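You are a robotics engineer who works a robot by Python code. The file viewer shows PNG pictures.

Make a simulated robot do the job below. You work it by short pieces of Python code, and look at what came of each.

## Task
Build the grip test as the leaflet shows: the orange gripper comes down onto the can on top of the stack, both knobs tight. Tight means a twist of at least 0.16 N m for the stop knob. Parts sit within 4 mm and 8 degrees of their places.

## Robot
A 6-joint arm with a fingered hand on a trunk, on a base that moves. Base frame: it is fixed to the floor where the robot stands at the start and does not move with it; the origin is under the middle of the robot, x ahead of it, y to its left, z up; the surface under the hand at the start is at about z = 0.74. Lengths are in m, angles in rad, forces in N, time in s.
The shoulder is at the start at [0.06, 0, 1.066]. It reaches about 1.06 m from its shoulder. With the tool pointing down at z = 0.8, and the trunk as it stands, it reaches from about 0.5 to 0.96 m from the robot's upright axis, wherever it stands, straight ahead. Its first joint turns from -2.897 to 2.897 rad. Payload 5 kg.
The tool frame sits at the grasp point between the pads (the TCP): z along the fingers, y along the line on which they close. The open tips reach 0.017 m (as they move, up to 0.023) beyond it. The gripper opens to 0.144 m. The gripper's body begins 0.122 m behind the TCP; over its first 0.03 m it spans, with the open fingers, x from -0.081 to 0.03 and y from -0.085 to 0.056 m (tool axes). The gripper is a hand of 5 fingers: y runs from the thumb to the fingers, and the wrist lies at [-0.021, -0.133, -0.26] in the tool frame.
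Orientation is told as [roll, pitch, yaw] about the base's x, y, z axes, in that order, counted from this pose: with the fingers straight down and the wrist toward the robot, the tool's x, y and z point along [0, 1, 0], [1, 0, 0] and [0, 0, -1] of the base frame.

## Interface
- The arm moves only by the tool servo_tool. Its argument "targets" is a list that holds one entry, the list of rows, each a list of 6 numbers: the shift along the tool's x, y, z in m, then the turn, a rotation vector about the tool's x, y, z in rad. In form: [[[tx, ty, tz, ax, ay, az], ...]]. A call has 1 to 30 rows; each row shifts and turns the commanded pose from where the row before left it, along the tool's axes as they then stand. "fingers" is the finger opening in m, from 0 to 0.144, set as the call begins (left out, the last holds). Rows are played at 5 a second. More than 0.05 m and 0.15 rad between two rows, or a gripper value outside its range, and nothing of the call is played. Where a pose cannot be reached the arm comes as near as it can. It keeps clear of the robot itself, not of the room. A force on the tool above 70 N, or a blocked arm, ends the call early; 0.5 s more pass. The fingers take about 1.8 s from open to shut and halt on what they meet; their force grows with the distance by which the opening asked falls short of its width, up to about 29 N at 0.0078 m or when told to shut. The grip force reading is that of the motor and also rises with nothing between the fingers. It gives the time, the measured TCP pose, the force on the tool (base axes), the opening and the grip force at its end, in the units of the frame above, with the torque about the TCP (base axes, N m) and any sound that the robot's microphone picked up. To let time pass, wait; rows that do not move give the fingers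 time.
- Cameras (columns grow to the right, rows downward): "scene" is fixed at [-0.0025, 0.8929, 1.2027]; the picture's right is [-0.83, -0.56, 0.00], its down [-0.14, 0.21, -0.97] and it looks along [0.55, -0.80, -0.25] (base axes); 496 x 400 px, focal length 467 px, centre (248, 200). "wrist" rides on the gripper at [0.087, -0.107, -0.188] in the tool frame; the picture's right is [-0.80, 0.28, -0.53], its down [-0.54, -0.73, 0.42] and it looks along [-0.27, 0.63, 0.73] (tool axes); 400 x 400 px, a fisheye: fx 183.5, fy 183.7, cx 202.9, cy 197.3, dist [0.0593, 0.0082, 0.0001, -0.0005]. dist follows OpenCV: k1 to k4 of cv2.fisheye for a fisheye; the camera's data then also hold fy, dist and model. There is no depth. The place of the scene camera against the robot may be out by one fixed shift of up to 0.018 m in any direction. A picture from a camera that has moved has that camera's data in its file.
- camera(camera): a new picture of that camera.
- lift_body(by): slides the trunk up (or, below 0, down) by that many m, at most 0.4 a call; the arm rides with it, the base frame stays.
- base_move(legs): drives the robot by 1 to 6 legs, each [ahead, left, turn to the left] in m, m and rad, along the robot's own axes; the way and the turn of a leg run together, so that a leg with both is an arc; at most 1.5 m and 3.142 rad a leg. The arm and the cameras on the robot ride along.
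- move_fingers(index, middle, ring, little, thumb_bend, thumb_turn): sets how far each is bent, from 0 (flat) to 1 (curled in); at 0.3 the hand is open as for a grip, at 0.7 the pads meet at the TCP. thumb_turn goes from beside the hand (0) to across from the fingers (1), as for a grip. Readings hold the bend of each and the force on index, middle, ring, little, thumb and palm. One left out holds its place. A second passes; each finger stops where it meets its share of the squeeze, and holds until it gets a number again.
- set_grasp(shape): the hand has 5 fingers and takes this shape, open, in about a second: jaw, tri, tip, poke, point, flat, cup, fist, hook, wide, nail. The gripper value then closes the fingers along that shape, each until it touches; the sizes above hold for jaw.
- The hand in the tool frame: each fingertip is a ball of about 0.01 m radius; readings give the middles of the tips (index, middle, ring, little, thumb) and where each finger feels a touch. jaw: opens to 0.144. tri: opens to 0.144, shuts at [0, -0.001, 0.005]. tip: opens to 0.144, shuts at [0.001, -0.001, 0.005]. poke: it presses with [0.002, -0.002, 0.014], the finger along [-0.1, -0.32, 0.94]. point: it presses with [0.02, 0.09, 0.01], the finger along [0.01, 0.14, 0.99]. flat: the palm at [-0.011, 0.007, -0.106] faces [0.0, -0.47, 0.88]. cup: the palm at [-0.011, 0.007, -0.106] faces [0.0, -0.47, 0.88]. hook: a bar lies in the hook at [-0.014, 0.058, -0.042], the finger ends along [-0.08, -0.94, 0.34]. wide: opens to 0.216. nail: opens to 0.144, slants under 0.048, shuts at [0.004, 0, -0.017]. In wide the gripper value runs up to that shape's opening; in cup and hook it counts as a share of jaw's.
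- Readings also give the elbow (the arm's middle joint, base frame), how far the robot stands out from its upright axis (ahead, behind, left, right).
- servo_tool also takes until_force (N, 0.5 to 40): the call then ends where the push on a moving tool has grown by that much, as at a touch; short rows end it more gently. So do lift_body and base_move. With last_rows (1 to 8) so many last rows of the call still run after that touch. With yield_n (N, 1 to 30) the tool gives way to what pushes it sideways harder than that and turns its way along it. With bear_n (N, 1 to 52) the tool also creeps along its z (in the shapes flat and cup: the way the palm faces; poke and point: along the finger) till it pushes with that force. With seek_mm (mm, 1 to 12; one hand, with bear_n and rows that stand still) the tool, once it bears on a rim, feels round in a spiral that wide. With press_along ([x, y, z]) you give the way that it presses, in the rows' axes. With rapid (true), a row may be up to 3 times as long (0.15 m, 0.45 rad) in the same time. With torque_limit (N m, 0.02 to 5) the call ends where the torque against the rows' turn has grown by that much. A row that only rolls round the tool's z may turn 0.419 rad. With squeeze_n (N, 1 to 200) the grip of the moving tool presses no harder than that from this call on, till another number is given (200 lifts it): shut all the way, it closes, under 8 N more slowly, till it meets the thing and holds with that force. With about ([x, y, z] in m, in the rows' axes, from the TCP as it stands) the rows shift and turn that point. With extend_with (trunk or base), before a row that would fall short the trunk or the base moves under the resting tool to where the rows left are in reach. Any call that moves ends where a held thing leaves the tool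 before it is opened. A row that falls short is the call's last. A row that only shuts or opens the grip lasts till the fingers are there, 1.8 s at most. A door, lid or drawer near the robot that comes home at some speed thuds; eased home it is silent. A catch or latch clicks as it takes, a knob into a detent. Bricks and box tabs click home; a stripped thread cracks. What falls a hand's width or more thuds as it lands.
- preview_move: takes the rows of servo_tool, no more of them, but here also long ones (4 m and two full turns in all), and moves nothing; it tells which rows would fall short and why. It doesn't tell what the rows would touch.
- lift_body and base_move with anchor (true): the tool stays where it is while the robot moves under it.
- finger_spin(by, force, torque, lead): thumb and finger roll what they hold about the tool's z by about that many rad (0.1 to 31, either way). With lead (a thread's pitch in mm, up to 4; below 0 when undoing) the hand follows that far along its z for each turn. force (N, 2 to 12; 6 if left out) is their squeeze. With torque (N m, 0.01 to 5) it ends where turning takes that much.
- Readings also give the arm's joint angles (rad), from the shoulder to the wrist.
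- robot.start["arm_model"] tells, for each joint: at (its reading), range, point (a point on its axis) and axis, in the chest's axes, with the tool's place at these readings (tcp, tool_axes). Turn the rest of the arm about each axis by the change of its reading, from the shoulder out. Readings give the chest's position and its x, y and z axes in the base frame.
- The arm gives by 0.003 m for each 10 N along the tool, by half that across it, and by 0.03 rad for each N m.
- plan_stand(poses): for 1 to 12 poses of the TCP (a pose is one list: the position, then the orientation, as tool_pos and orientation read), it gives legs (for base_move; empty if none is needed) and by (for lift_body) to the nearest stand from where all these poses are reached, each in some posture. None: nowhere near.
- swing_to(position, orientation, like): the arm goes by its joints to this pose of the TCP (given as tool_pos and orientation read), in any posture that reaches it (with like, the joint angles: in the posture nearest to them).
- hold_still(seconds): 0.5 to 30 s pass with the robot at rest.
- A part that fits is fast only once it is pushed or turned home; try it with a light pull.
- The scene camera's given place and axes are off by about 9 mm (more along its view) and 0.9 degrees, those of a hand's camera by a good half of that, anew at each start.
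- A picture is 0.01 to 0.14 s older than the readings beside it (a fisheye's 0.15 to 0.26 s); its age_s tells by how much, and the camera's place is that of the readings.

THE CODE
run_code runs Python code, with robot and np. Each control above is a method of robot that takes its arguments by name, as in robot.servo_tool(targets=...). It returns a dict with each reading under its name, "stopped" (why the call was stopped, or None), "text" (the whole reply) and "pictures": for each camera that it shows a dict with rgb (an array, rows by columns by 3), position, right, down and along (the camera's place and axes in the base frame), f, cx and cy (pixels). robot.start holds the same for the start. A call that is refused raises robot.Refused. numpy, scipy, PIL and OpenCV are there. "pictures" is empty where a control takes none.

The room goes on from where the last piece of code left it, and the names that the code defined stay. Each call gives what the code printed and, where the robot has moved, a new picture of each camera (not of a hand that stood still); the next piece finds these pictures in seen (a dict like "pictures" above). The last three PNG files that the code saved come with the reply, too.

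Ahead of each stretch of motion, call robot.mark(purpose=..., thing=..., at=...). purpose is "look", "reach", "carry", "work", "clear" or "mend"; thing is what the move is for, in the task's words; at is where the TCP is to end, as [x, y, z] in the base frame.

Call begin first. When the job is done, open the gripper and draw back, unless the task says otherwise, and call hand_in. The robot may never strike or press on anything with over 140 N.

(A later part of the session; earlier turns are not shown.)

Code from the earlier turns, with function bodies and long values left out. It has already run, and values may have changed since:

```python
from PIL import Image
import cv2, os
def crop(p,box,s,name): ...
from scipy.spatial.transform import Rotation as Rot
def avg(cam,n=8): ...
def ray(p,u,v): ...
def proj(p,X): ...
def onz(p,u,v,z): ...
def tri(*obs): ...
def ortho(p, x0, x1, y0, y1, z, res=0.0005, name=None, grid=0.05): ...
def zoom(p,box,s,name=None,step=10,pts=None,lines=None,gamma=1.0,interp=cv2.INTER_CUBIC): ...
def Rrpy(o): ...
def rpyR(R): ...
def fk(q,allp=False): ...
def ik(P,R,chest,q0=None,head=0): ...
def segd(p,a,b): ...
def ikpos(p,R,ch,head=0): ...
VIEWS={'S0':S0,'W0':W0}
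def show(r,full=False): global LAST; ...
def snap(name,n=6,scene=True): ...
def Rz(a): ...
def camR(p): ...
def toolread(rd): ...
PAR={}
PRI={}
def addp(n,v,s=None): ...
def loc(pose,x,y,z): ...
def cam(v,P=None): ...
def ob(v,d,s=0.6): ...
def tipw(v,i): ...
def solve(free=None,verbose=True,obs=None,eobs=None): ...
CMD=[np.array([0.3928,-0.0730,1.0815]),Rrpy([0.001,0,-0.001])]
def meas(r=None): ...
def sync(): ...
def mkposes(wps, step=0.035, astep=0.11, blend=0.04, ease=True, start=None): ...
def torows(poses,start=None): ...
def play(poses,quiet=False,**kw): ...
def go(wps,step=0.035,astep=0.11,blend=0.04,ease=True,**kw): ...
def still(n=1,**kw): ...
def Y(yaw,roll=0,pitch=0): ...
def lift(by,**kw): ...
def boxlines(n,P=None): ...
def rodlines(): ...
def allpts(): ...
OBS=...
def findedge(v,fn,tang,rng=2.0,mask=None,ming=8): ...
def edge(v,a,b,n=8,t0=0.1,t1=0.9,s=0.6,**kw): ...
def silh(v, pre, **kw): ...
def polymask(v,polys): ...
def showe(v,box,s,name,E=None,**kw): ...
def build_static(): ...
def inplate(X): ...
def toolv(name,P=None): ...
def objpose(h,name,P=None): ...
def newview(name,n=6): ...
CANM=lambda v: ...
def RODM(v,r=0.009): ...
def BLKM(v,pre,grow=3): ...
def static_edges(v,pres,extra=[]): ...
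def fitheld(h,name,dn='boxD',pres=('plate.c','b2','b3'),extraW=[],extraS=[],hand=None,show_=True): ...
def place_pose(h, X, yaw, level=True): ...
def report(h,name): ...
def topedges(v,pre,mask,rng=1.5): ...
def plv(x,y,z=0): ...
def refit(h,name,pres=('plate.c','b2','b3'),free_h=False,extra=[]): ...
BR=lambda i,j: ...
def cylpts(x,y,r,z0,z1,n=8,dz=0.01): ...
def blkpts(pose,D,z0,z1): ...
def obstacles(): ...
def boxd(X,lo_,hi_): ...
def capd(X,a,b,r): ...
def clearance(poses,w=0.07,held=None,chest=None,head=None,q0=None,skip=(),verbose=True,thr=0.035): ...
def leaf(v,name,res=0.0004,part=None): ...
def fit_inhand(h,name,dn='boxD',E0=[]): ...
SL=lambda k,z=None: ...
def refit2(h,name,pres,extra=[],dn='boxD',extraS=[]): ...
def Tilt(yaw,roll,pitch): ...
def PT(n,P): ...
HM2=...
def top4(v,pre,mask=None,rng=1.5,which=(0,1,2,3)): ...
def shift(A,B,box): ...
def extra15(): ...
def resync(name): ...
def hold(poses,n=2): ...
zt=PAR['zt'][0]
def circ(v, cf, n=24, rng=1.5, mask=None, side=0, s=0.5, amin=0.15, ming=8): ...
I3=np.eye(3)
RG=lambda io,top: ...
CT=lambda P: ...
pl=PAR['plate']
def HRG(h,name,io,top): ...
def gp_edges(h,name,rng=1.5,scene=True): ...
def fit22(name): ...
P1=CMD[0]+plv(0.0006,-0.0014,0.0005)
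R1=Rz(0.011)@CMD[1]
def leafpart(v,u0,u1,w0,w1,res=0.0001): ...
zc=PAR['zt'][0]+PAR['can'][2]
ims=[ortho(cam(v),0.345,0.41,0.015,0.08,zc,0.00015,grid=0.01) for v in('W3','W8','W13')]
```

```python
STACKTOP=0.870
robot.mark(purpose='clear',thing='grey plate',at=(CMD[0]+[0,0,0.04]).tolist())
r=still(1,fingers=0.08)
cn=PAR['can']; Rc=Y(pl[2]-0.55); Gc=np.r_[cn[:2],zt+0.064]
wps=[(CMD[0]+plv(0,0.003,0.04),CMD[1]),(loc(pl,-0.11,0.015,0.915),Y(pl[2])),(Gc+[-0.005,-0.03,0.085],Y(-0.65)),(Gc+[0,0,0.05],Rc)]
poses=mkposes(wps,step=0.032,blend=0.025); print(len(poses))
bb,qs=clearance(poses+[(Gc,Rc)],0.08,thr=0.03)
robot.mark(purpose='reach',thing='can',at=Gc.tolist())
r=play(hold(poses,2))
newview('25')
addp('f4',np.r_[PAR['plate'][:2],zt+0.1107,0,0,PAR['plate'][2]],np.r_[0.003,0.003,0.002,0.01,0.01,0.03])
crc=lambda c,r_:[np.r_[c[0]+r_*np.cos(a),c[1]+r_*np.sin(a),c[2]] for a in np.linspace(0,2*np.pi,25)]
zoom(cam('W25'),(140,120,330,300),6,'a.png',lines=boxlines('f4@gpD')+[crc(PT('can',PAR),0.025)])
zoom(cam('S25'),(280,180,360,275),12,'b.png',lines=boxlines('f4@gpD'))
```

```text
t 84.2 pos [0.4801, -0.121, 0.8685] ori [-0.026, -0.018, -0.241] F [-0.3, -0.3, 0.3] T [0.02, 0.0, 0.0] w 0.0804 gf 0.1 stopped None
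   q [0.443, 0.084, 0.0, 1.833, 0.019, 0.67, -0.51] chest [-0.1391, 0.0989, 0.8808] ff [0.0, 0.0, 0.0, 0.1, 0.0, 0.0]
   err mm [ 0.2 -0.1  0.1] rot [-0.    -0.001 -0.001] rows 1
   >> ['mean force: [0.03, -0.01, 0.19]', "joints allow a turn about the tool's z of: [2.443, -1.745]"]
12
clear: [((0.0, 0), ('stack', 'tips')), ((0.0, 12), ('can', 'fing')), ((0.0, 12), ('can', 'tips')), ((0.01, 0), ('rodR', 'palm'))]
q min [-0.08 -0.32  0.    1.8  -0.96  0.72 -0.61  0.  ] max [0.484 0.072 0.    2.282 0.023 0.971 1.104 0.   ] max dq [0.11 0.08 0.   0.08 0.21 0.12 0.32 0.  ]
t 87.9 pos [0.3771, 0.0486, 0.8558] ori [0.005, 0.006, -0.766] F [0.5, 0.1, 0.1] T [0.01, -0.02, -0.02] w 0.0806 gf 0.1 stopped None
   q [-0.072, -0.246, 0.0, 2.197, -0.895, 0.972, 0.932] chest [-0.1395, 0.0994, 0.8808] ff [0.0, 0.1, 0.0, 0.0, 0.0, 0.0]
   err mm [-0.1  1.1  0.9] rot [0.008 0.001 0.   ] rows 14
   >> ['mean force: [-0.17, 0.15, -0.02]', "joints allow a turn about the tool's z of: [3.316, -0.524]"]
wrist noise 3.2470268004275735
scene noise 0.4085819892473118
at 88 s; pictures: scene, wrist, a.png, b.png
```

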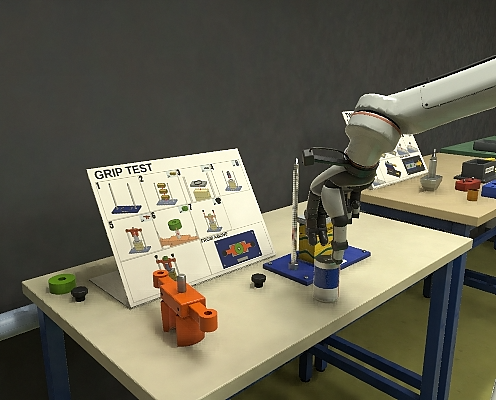

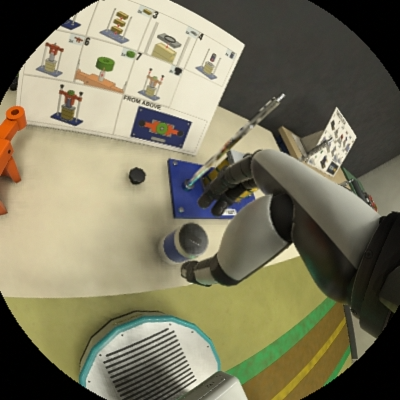

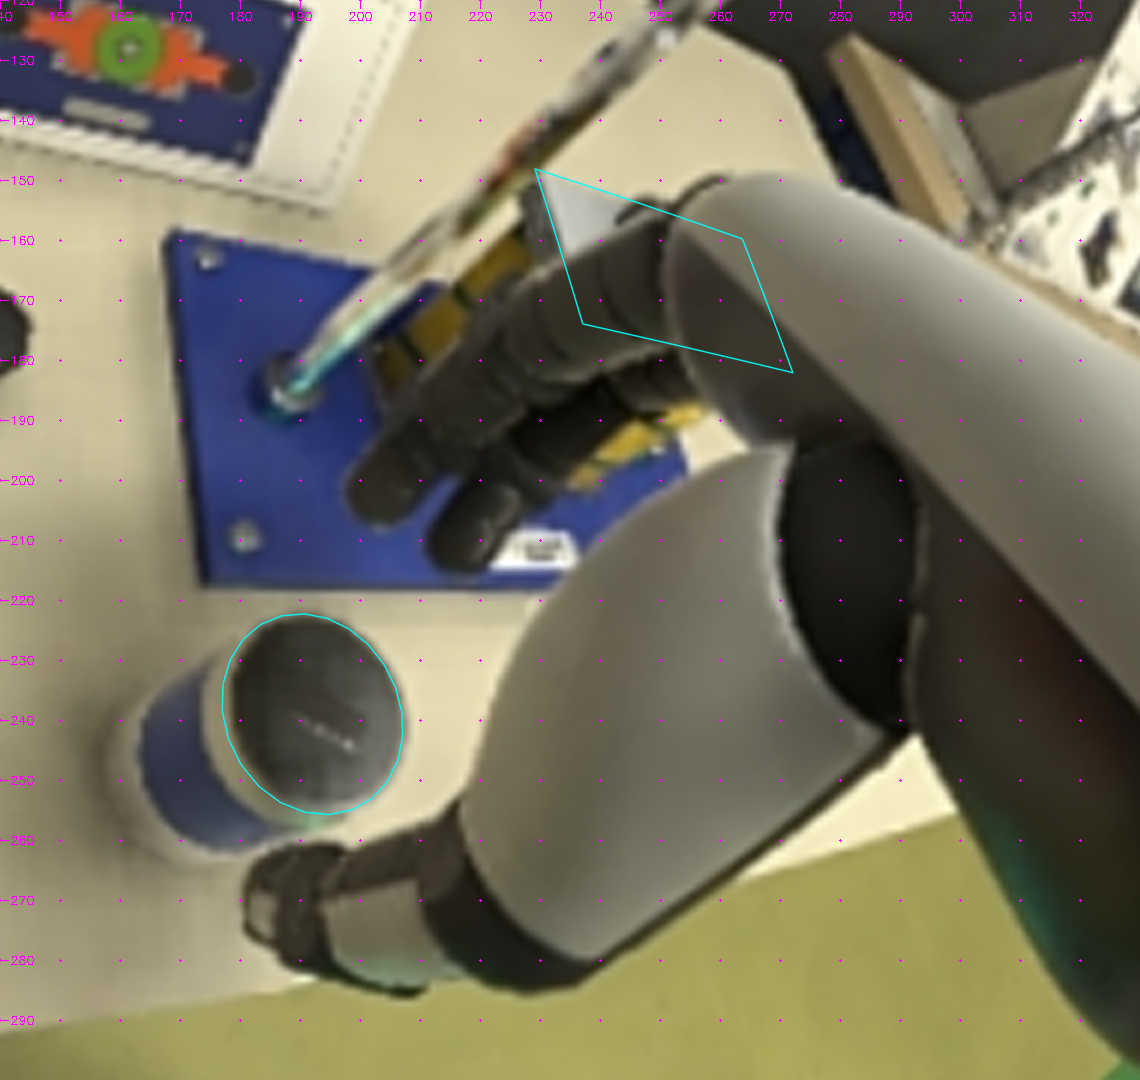

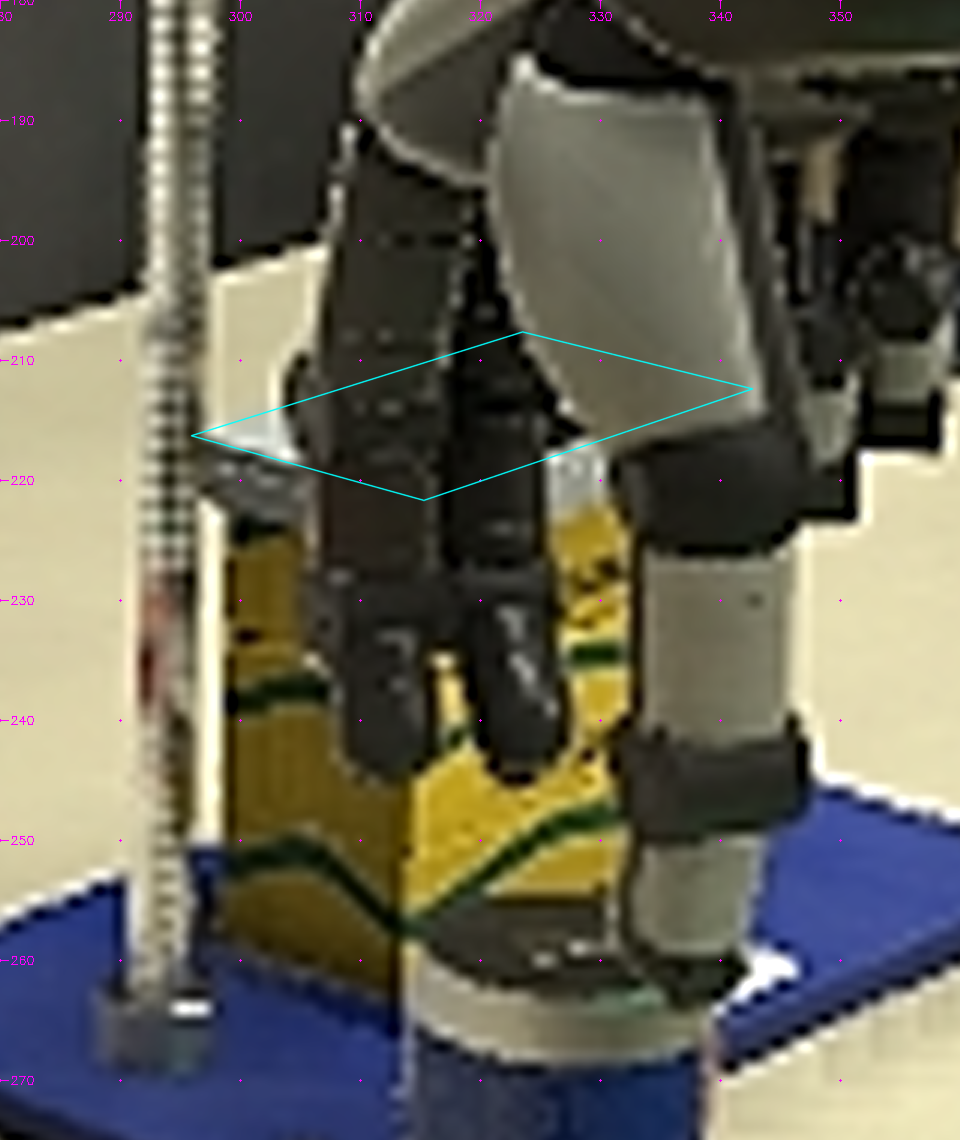

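```python
resync('25')
r=go([(Gc,Rc)],step=0.016)
r=still(4,fingers=0.0,squeeze_n=20); print(r['fingertips'])
robot.mark(purpose='carry',thing='can',at=loc(pl,0,0,0.864+0.064).tolist())
r=play(hold(mkposes([(Gc+[0,-0.005,0.075],Rc)],step=0.02),2)); print(r['fingertips'])
newview('26')
addp('h5',[0,-0.001,0.064,0,0,0],np.r_[0.002,0.002,0.002,0.05,0.05,0.001])
def hcirc(h,name,z,r_):
    o,R=objpose(h,name); return [o+R@[r_*np.cos(a),r_*np.sin(a),z] for a in np.linspace(0,2*np.pi,25)]
zoom(cam('W26'),(140,170,260,290),9,'a.png',lines=[hcirc('h5','26',0.086,0.025),hcirc('h5','26',0,0.0255)])
zoom(cam('S26'),(290,190,370,280),12,'b.png',lines=[hcirc('h5','26',0.086,0.025),hcirc('h5','26',0,0.0255)])
```

```text
t 89.1 pos [0.3784, 0.0473, 0.8057] ori [0.004, 0.006, -0.766] F [-0.5, 0.2, 0.2] T [0.01, -0.03, 0.0] w 0.0806 gf 0.1 stopped None
   q [-0.07, -0.19, 0.0, 2.281, -0.948, 0.843, 1.093] chest [-0.1395, 0.0994, 0.8808] ff [0.0, 0.0, 0.1, 0.0, 0.0, 0.0]
   err mm [ 1.2 -0.2  0.8] rot [0.007 0.002 0.   ] rows 4
   >> ["joints allow a turn about the tool's z of: [3.142, -0.349]"]
t 91.5 pos [0.3785, 0.0471, 0.8058] ori [0.005, 0.006, -0.766] F [-0.8, -0.5, -1.1] T [0.0, -0.01, 0.0] w 0.0396 gf 19.8 stopped None
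   q [-0.07, -0.19, 0.0, 2.281, -0.948, 0.843, 1.094] chest [-0.1394, 0.0994, 0.8808] ff [9.9, 10.0, 0.1, 0.0, 19.2, 0.0]
   err mm [ 1.3 -0.4  0.9] rot [0.008 0.001 0.   ] rows 4
   >> ['mean force: [0.03, -0.2, 0.0]', 'touch: [[0.0084, 0.0209, 0.0057], [-0.0085, 0.0207, 0.006], -, -, [-0.001, -0.0285, 0.004]]', "joints allow a turn about the tool's z of: [3.142, -0.349]"]
[[0.0124, 0.0273, 0.0057], [-0.0119, 0.0281, 0.0054], [-0.0356, -0.0085, -0.0896], [-0.0523, -0.0092, -0.0976], [0.0003, -0.0363, 0.0036]]
t 93.0 pos [0.3786, 0.0431, 0.8797] ori [0.005, 0.006, -0.766] F [-1.0, 0.2, -2.8] T [0.02, -0.04, 0.01] w 0.0392 gf 19.7 stopped None
   q [-0.052, -0.264, 0.0, 2.15, -0.873, 1.023, 0.848] chest [-0.1394, 0.0994, 0.8808] ff [10.1, 10.1, 0.0, 0.0, 19.1, 0.1]
   err mm [ 1.4  0.6 -0.2] rot [0.008 0.001 0.   ] rows 7
   >> ['mean force: [-0.25, 0.24, -1.37]', 'touch: [[0.0102, 0.0202, 0.0054], [-0.0089, 0.0221, 0.0057], -, -, [-0.0013, -0.028, 0.0045]]', "joints allow a turn about the tool's z of: [3.316, -0.524]"]
[[0.0124, 0.0273, 0.0057], [-0.0119, 0.0281, 0.0054], [-0.0354, -0.0072, -0.0933], [-0.0526, -0.0085, -0.1004], [0.0003, -0.0363, 0.0036]]
wrist noise 4.198186883140654
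scene noise 0.40871891801075266
at 93 s; pictures: scene, wrist, a.png, b.png
```

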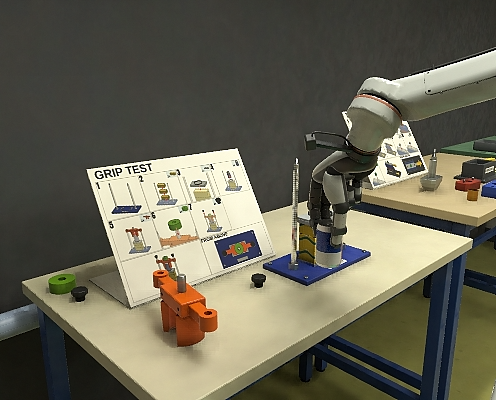

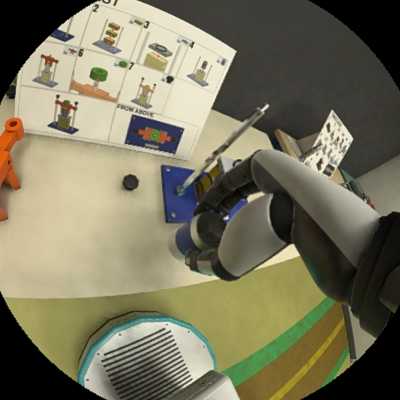

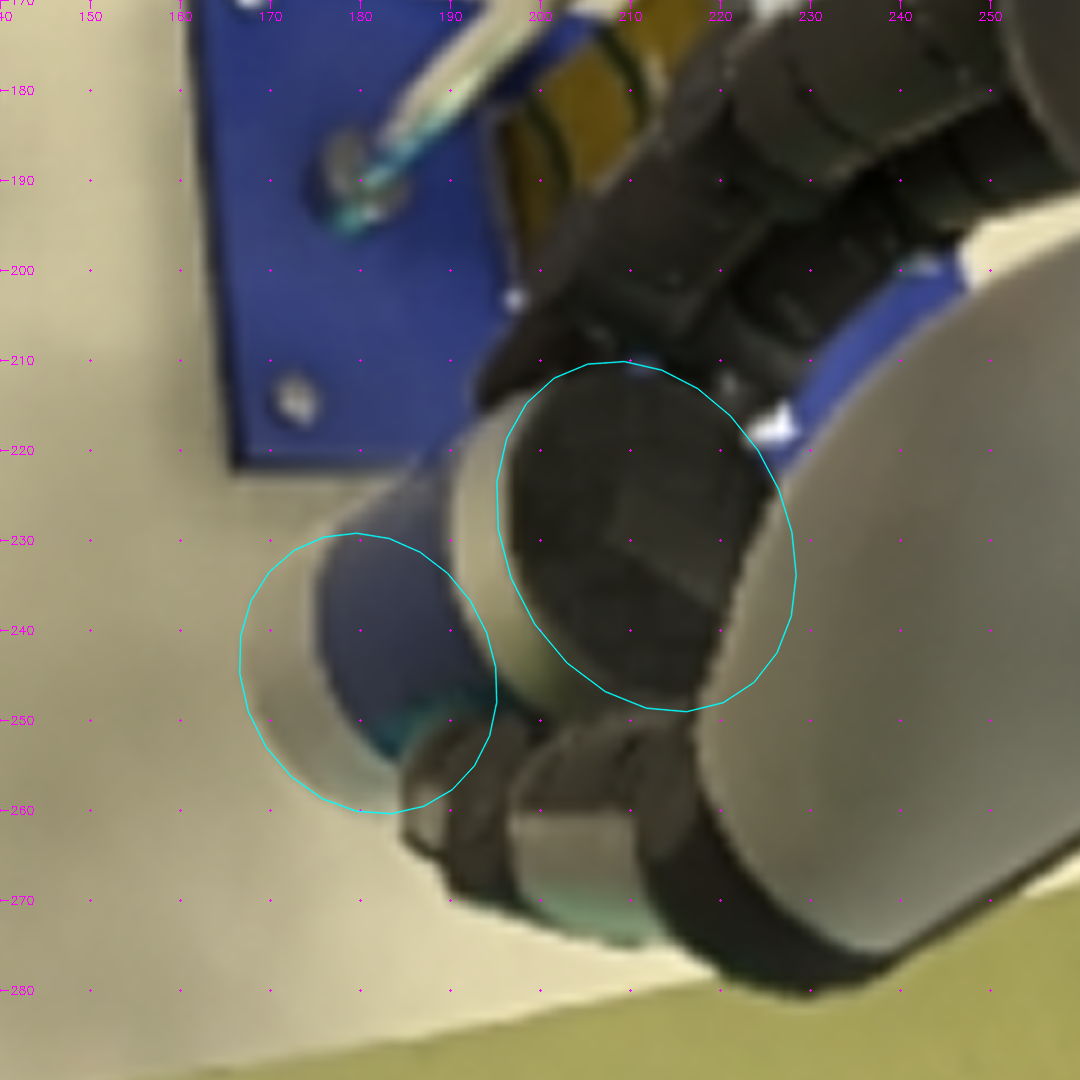

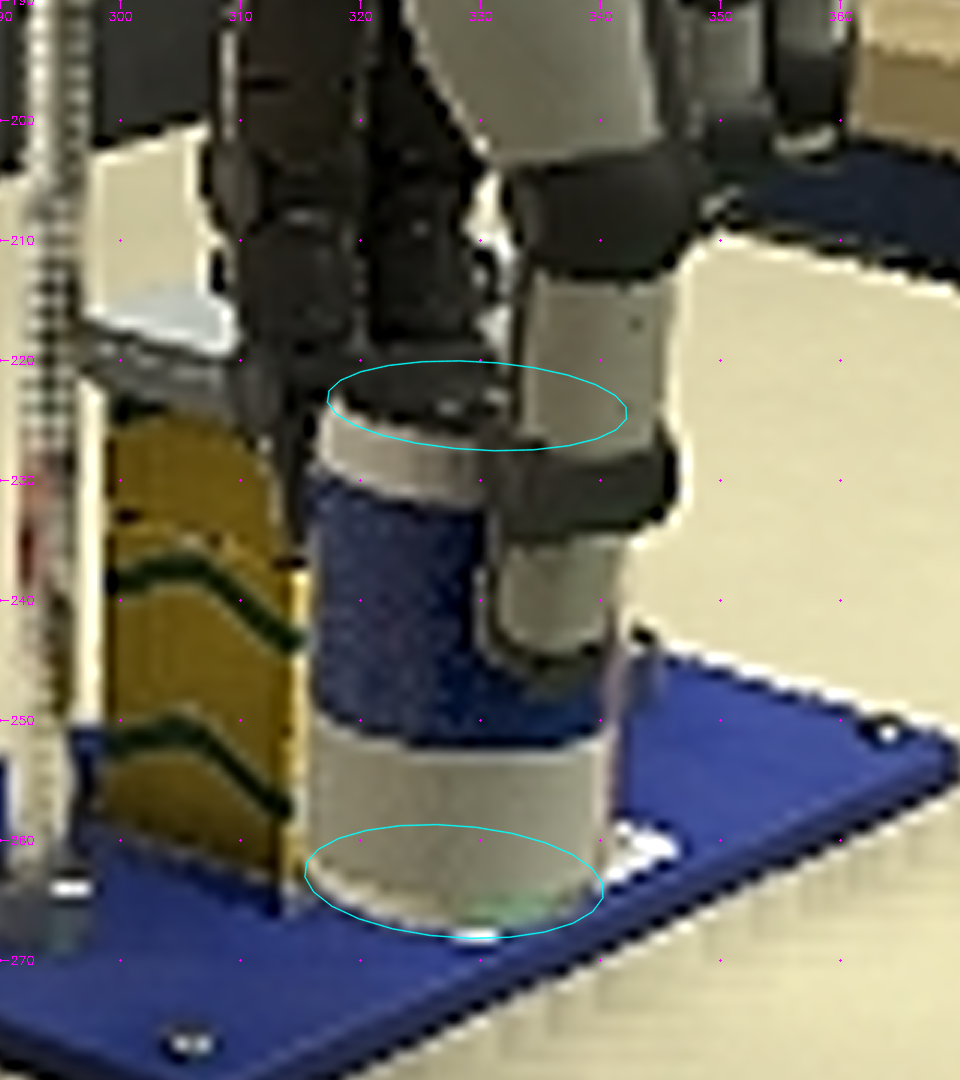

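```python
resync('26'); GONE=['b2','b3','gp','can']
PAR['h5']=np.array([0,-0.0028,0.064,0,0,0]); PRI['h5']=(PAR['h5'].copy(),np.r_[0.002,0.002,0.002,0.04,0.04,0.001])
Rh=Y(pl[2]); Ph=loc(pl,0.0,0.0,0.8697+0.010)-Rh@PAR['h5'][:3]
wps=[(loc(pl,-0.118,0.10,0.955),Y(-0.5)),(loc(pl,-0.105,0.012,0.965),Rh),(Ph+plv(-0.012,0.003,0.012),Rh),(Ph,Rh)]
poses=mkposes(wps,step=0.026,blend=0.025); print(len(poses))
bb,qs=clearance(poses,0.055,held=[([-0.026,-0.029,-0.025],[0.026,0.023,0.064])],thr=0.03)
r=play(hold(poses,3))
newview('27')
def fcirc(z,r_): return crc(PAR['f4'][:3]+[0,0,z],r_)
zoom(cam('W27'),(120,170,260,300),8,'a.png',lines=[hcirc('h5','27',0.086,0.025),hcirc('h5','27',0,0.0255),fcirc(0.0186,0.0296)]+boxlines('f4@gpD'))
zoom(cam('S27'),(285,160,360,235),14,'b.png',lines=[hcirc('h5','27',0.086,0.025),hcirc('h5','27',0,0.0255),fcirc(0.0186,0.0296)])
```

```text
13
clear: [((0.007, 12), ('rodR', 'palm')), ((0.01, 12), ('stack', 'held'))]
q min [-0.03 -0.32  0.    1.67 -0.84  0.92 -0.63  0.  ] max [ 0.488  0.066  0.     2.139 -0.033  1.009  0.758  0.   ] max dq [0.1  0.07 0.   0.06 0.15 0.02 0.24 0.  ]
t 96.5 pos [0.4791, -0.1217, 0.941] ori [0.006, 0.001, -0.223] F [-0.1, 0.1, -1.3] T [0.01, -0.03, -0.02] w 0.039 gf 19.9 stopped None
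   q [0.466, 0.068, 0.0, 1.667, -0.03, 0.918, -0.586] chest [-0.139, 0.0989, 0.8808] ff [10.9, 9.7, 0.0, 0.0, 19.3, 0.1]
   err mm [ 1.1 -1.1 -2.7] rot [ 0.006 -0.    -0.007] rows 16
   >> ['mean force: [0.21, -0.01, -1.69]', 'touch: [[0.0106, 0.0206, 0.0061], [-0.0084, 0.0216, 0.0058], -, -, [0.0001, -0.0278, 0.0049]]', "joints allow a turn about the tool's z of: [2.269, -1.745]"]
wrist noise 5.673461971944818
scene noise 0.40947916666666667
at 96 s; pictures: scene, wrist, a.png, b.png
```

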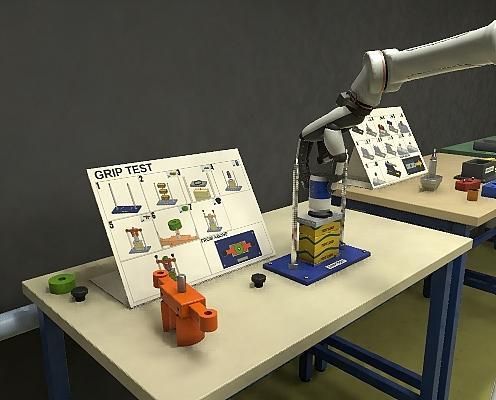

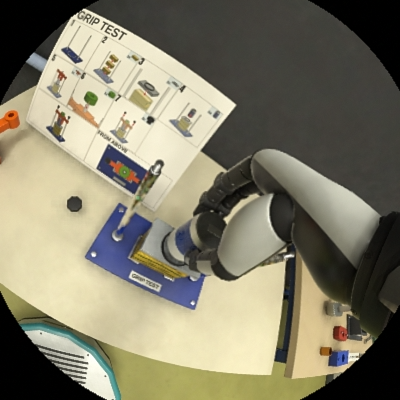

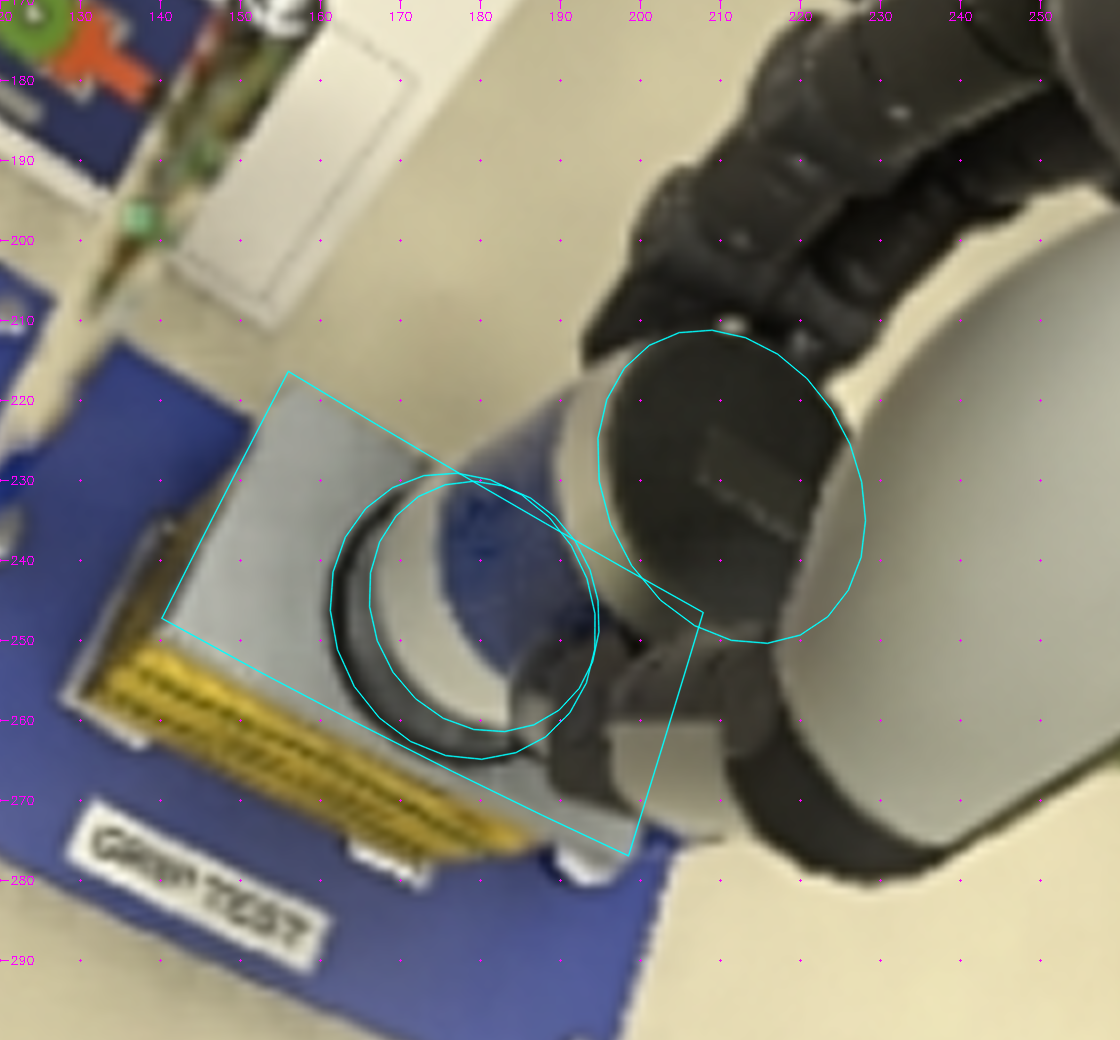

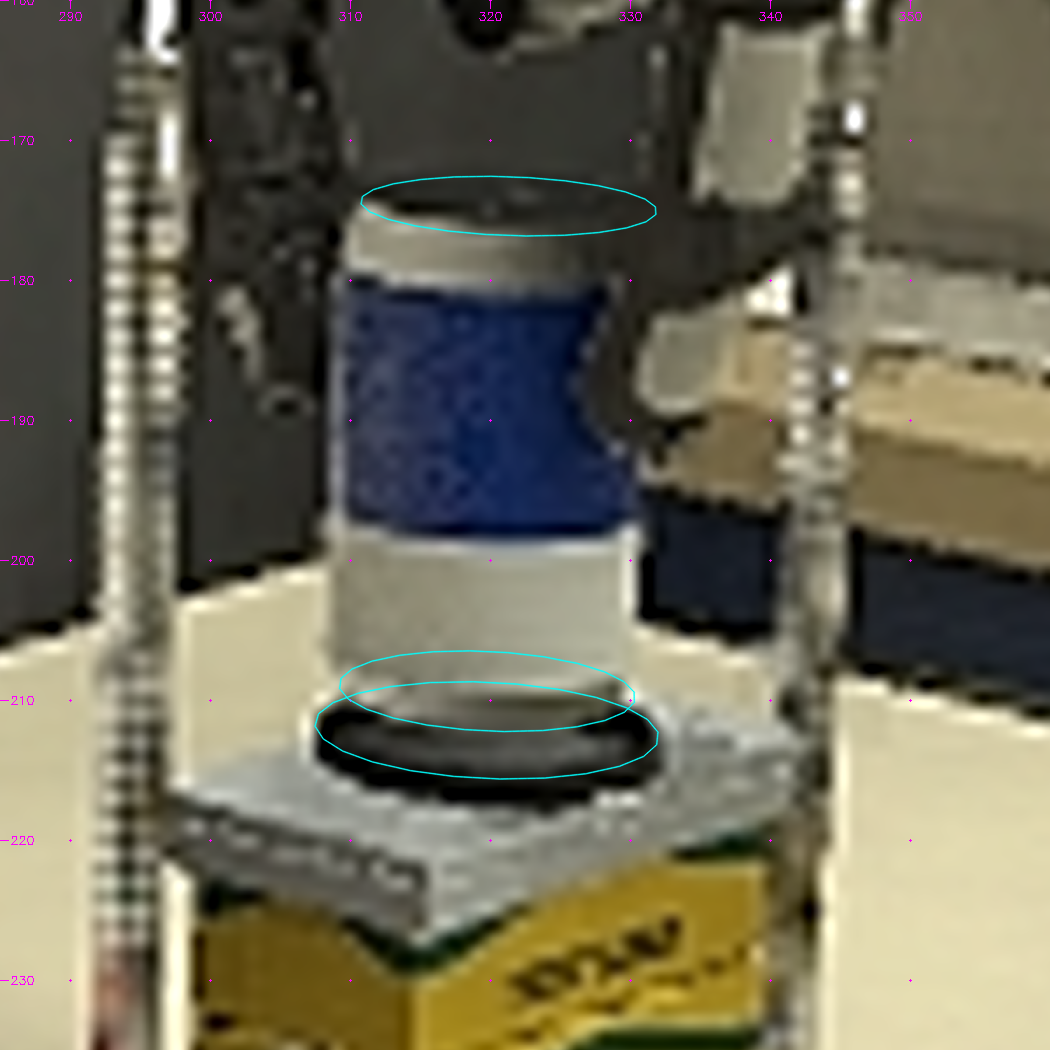

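```python
def cylsil(v,cf,zs,rng=1.5,mask=None,s=0.5,sides=(1,-1),ming=8):
    E=[]
    for sg in sides:
        def mk(zs,sg=sg):
            def fn(P,c):
                o,R,r_=cf(P); ax=R[:,2]; X=o+np.outer(zs,ax); d=o-c['position']; d=d-ax*(d@ax); D=np.linalg.norm(d); d/=D
                t=np.cross(ax,d); k=r_/D
                return X+r_*(sg*t*np.sqrt(1-k*k)-d*k)
            return fn
        zs=np.array(zs,float); k,uv,nr=findedge(v,mk(zs),cf(PAR)[1][:,2],rng=rng,mask=mask,ming=ming)
        if len(k): E.append((v,mk(zs[k]),uv,nr,s))
    return E
addp('canF',[0.0260,0.0237,0.074,0.031],np.r_[0.001,0.002,0.003,0.003])  # body r, lid r, label top, label bottom
def CANC(name,ri,zi):
    def cf(P):
        if name is None: o,R=np.r_[P['can'][:2],P['zt'][0]],I3
        else: o,R=objpose('h5',name,P)
        z=0 if zi is None else (P['can'][2] if zi=='top' else P['canF'][zi])
        return o+R@[0,0,z],R,P['canF'][ri]
    return cf
def F4(io,top):
    def cf(P):
        e=P['f4']; R=Rot.from_euler('xyz',e[3:]).as_matrix(); return e[:3]+R@[0,0,P['gpD'][2]+top*P['ring'][2]],R,P['ring'][io]
    return cf
HM4=[(250,145),(400,145),(400,400),(300,300),(205,292),(181,278),(181,246),(213,246),(219,232),(222,218),(212,213),(190,218),(200,185),(222,162)]
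def can_edges(name,rng=1.5):
    W='W'+name;S='S'+name;m=polymask(W,[HM4])
    E=circ(W,CANC(name,1,'top'),n=36,side=-1,mask=m,rng=rng)+circ(W,CANC(name,0,2),n=36,side=-1,mask=m,rng=rng,amin=0.3)+circ(W,CANC(name,0,3),n=36,side=-1,mask=m,rng=rng,amin=0.3)
    E+=cylsil(W,CANC(name,0,None),np.linspace(0.035,0.07,6),mask=m,rng=rng)
    E+=circ(S,CANC(name,0,3),side=-1,amin=0.5,rng=rng)
    return E
Es=[]
for v in('W25','W3','W2'):
    m=polymask(v,[HM2]); Es+=circ(v,CANC(None,1,'top'),n=36,side=-1,mask=m)+circ(v,CANC(None,0,2),n=36,side=-1,mask=m,amin=0.3)+circ(v,CANC(None,0,3),n=36,side=-1,mask=m,amin=0.3)+cylsil(v,CANC(None,0,None),np.linspace(0.035,0.07,6),mask=m)
Es+=circ('S0',CANC(None,0,3),side=-1,amin=0.5)+circ('S0',CANC(None,0,2),side=-1,amin=0.5)
solve(free=['canF','vW25'],obs=[],eobs=Es)
def fit27(name,extraE=[]):
    W='W'+name;S='S'+name
    for it in range(3):
        E=can_edges(name)+can_edges('26')+cylsil(S,CANC(name,0,None),np.linspace(0.016,0.028,4))
        E+=static_edges(W,('plate.c',),BLKM(W,'f4@gpD')+BLKM(W,'s2@boxD'))
        m=polymask(W,[HM4]); N=lambda i,j,k:'f4@gpD.%d.%d.%d'%(i,j,k)
        E+=circ(W,F4(0,0),n=36,side=-1,mask=m,amin=0.3)+circ(S,F4(0,0),side=-1)+cylsil(S,F4(0,0),[0.002,0.003,0.004])
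        E+=edge(W,N(1,1,1),N(-1,1,1),n=10,mask=m,rng=1.5)+edge(W,N(-1,1,1),N(-1,-1,1),n=8,t0=0.03,t1=0.3,mask=m,rng=1.2,ming=4)+edge(W,N(1,1,1),N(1,-1,1),n=6,t0=0.03,t1=0.25,mask=m,rng=1.2,ming=4)
        solve(free=['h5','f4','v'+W],obs=[],eobs=E,verbose=it==2)
    report('h5',name); print('cap',inplate(PAR['f4'][:3])*1000,PAR['f4'][5]-PAR['plate'][2]); return E
E=fit27('27')
showe('W27',(120,170,260,300),8,'a.png',E,step=0); showe('S27',(285,160,360,235),14,'b.png',E,step=0)
```

```text
rms 1.0483413066169693 155
canF [0.0264 0.0245 0.0748 0.0325] +- [0.0001 0.0001 0.0003 0.0004]
vW25 [ 0.0004  0.0008 -0.0004  0.0008 -0.0007  0.0003] +- [0.0004 0.0005 0.0007 0.0015 0.0014 0.0015]
rms 0.6839316203584898 181
h5 [ 0.0001 -0.0023  0.0625 -0.0001  0.0022 -0.    ] +- [0.0004 0.0005 0.0005 0.007  0.005  0.001 ]
f4 [ 4.752e-01 -1.205e-01  8.528e-01 -3.000e-04 -1.730e-02 -1.783e-01] +- [0.0005 0.0005 0.0005 0.0096 0.0143 0.0108]
vW27 [ 0.0009  0.0001 -0.0008 -0.0005  0.0001  0.0005] +- [0.0005 0.0005 0.0005 0.0012 0.0013 0.0014]
held at [  2.4  -0.7 136.7] rpy rel plate [ 0.009  0.    -0.007]
cap [ 4.29742520e-02 -4.67889239e-01  1.11928421e+02] 0.03797611052551145
at 96 s; pictures: a.png, b.png
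```

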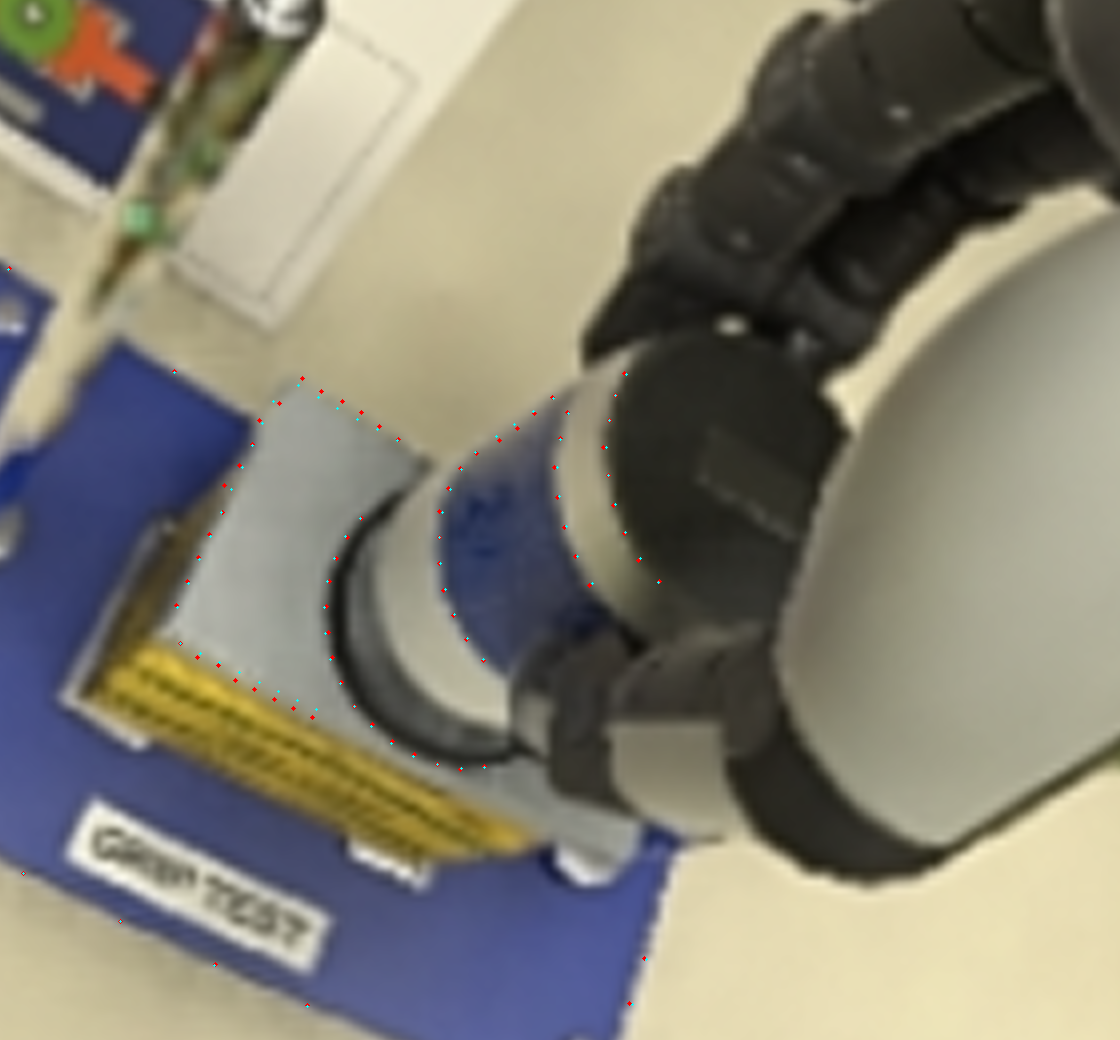

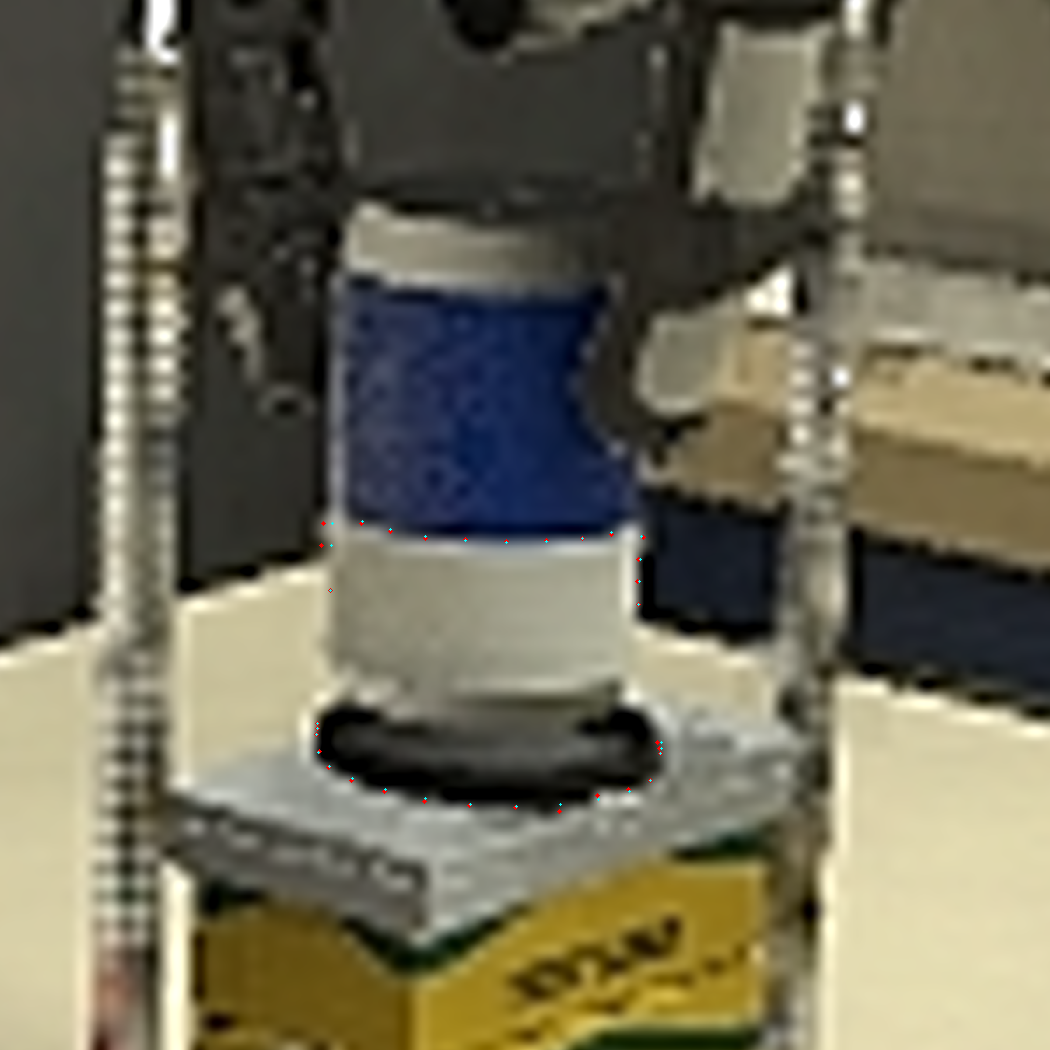

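```python
P1=CMD[0]+plv(-0.0022,0.0,-0.002); R1=CMD[1].copy()
r=play([(P1,R1)]*2+[(P1+[0,0,-z],R1) for z in(0.0025,0.005,0.0075,0.010,0.0125,0.015)],until_force=4)
newview('28')
E=fit27('28')
zoom(cam('S28'),(285,160,360,235),14,'b.png',step=0)
```

```text
t 98.7 pos [0.477, -0.1202, 0.929] ori [0.006, 0.002, -0.215] F [-0.8, 0.8, 0.1] T [-0.01, 0.02, -0.01] w 0.0384 gf 20.3 stopped stopped in row 8: the force on the tool changed by as much as was asked; the commanded pose now lies on the row's line, as far along as the tool got
   q [0.468, 0.066, 0.0, 1.698, -0.007, 0.888, -0.602] chest [-0.1391, 0.0989, 0.8808] ff [9.9, 9.5, 0.0, 0.1, 19.9, 0.1]
   err mm [ 1.2 -0.   2.3] rot [0.006 0.001 0.001] rows 8
   >> ['touch: [[0.0092, 0.0207, 0.007], [-0.0094, 0.0203, 0.0064], -, -, [-0.0002, -0.0278, 0.0055]]', "joints allow a turn about the tool's z of: [2.269, -1.745]", "stopped in row 8: the force on the tool changed by as much as was asked; the commanded pose now lies on the row's line, as far along as the tool got"]
wrist noise 5.537008823441427
scene noise 0.40792506720430105
rms 0.6951887236936107 174
h5 [-0.0007 -0.0033  0.0626  0.0112 -0.0025  0.    ] +- [0.0004 0.0005 0.0005 0.007  0.005  0.001 ]
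f4 [ 0.4751 -0.1204  0.8532 -0.0023 -0.0222 -0.174 ] +- [0.0005 0.0005 0.0006 0.0098 0.0165 0.0127]
vW28 [ 0.0003 -0.0003 -0.0009 -0.0007  0.0005 -0.0001] +- [0.0005 0.0005 0.0005 0.0013 0.0012 0.0014]
held at [ -1.3  -1.  124.9] rpy rel plate [0.003 0.014 0.003]
cap [-8.42210757e-02 -3.74730123e-01  1.12305167e+02] 0.042289959834079016
at 99 s; pictures: scene, wrist, b.png
```

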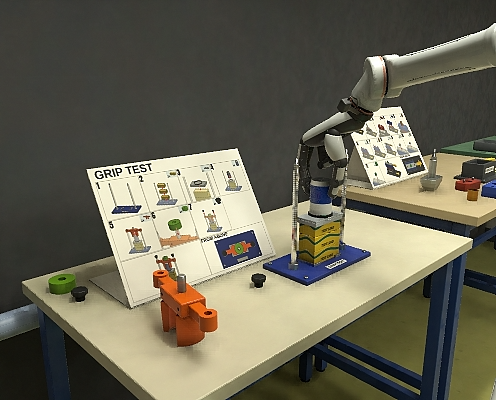

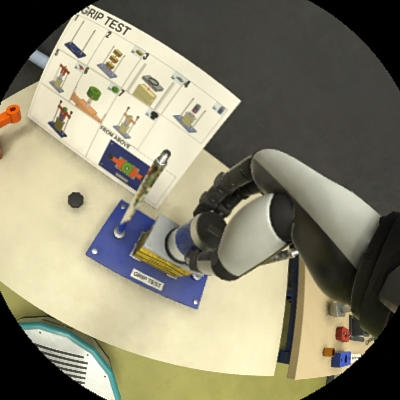

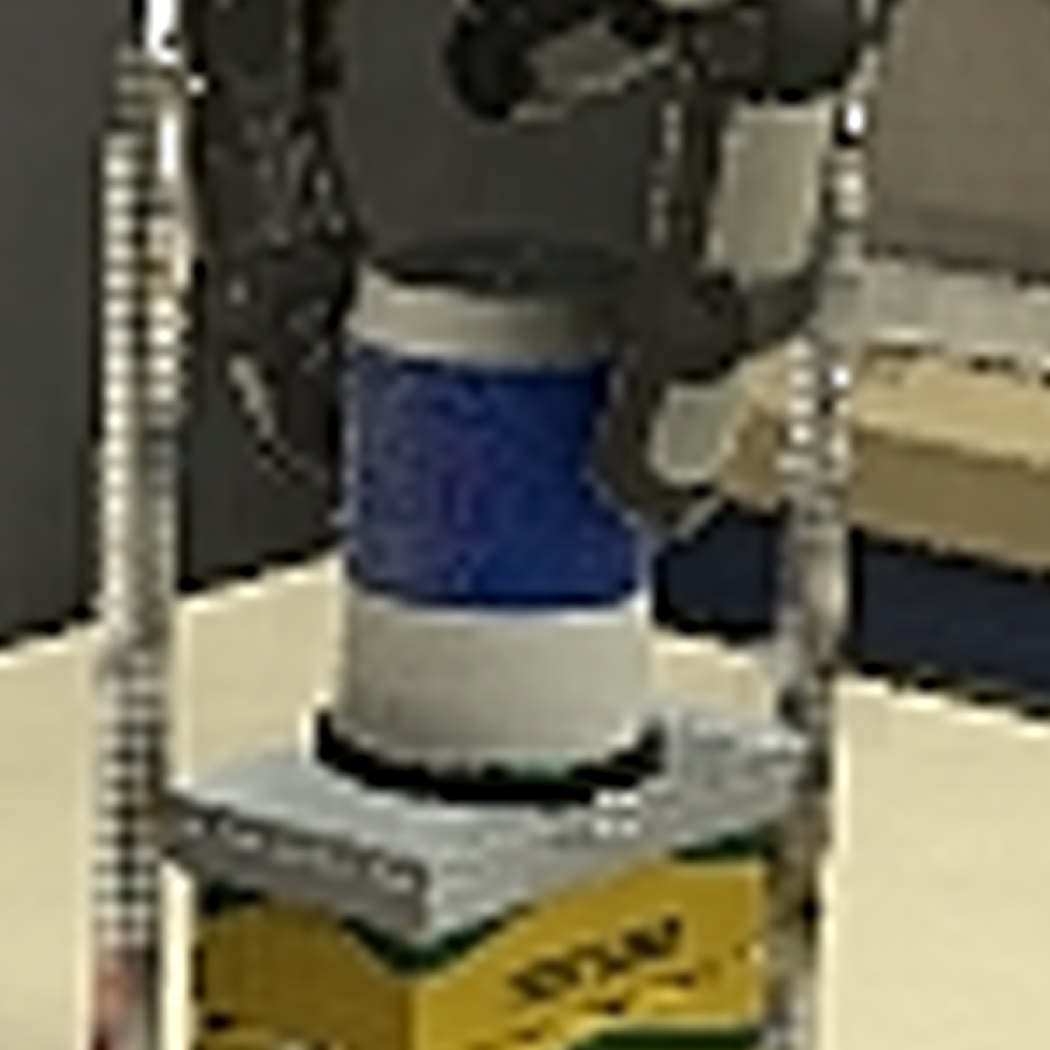

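```python
def sideview(v,X,half=0.015,z0=-0.035,z1=0.008,res=0.0001):
    # billboard through the vertical axis at X, facing camera v
    c=cam(v); d=X-c['position']; d[2]=0; d/=np.linalg.norm(d); t=np.array([d[1],-d[0],0])
    a,z=np.meshgrid(np.arange(-half,half,res),np.arange(z1,z0,-res)); P_=X+a[...,None]*t+z[...,None]*np.array([0,0,1.])
    uv=proj(c,P_).astype(np.float32); im=cv2.remap(VIEWS[v]['rgb'],uv[...,0],uv[...,1],cv2.INTER_CUBIC)
    for zz in np.arange(np.ceil(z0/0.005)*0.005,z1,0.005):
        r_=int((z1-zz)/res); cv2.line(im,(0,r_),(10,r_),(255,0,0),1); cv2.putText(im,'%d'%round(zz*1000),(12,r_+4),0,0.35,(255,0,0))
    for aa in np.arange(-0.01,0.0101,0.002): c_=int((aa+half)/res); cv2.line(im,(c_,0),(c_,16 if abs(aa)<1e-6 else 8),(255,0,0),1)
    return im
tL=PT('plate.rod.1',PAR); tR=PT('plate.rod.-1',PAR); print(tL,tR)
Image.fromarray(np.vstack([np.hstack([sideview(v,tL) for v in('W13','W3','W4','W25')]),np.hstack([sideview(v,tL) for v in('W8','W17','W24','W26')])])).save('a.png')
addp('grR',[0.0145,0.0068,0.029,0.007],0.003)
def GRC(sg,io,top=1): return lambda P:(loc(P['gr'],0,sg*P['plateD'][5],P['zt'][0]+P['grD'][3]-(1-top)*P['grR'][2]),I3,P['grR'][io])
PINT=lambda P:(loc(P['gr'],0,0,P['zt'][0]+P['grD'][4]),I3,P['grR'][3])
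for it in range(3):
    E=[]
    for v in('W9','W10','W19','W20','W21'):
        for sg in(1,-1):
            if v in('W9','W10') and sg==1: continue
            E+=circ(v,GRC(sg,1),n=16,rng=2)+circ(v,GRC(sg,0),n=24,side=1,rng=2)
            if sg==1: E+=circ(v,GRC(sg,0,0),n=24,side=-1,rng=2,amin=0.3)
    solve(free=['gr','grD','grR','vW10','vW20','vW21'],obs=[o for o in OBS if isinstance(o[1],str) and o[1][:2]=='gr'],eobs=E,verbose=it==2)
showe('W10',(80,210,145,275),14,'b.png',E,step=0); showe('W20',(50,65,200,175),8,'c.png',E,step=0)
```

```text
[ 0.49548953 -0.02796619  1.01478498] [ 0.45502281 -0.21210747  1.01478498]
rms 0.6704035072565404 303
gr [0.5296 0.3214 1.1791] +- [0.0001 0.0001 0.0011]
grD [0.0452 0.088  0.0841 0.0849 0.1157] +- [0.0006 0.0006 0.0004 0.0002 0.0007]
grR [0.0147 0.0065 0.0258 0.007 ] +- [0.0001 0.0001 0.0004 0.003 ]
vW10 [ 0.0001 -0.0005 -0.0011 -0.0001  0.     -0.    ] +- [0.0003 0.0003 0.001  0.0014 0.0014 0.0015]
vW20 [-0.0005 -0.001  -0.0001 -0.0006  0.0001 -0.0004] +- [0.0003 0.0004 0.0004 0.0015 0.0012 0.0013]
vW21 [-0.001  -0.0026  0.     -0.0014 -0.0002 -0.0001] +- [0.0004 0.0005 0.0005 0.0019 0.0012 0.0013]
  res W9 gr.c.1.-1 [0.8 1.4]
at 99 s; pictures: a.png, b.png, c.png
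```

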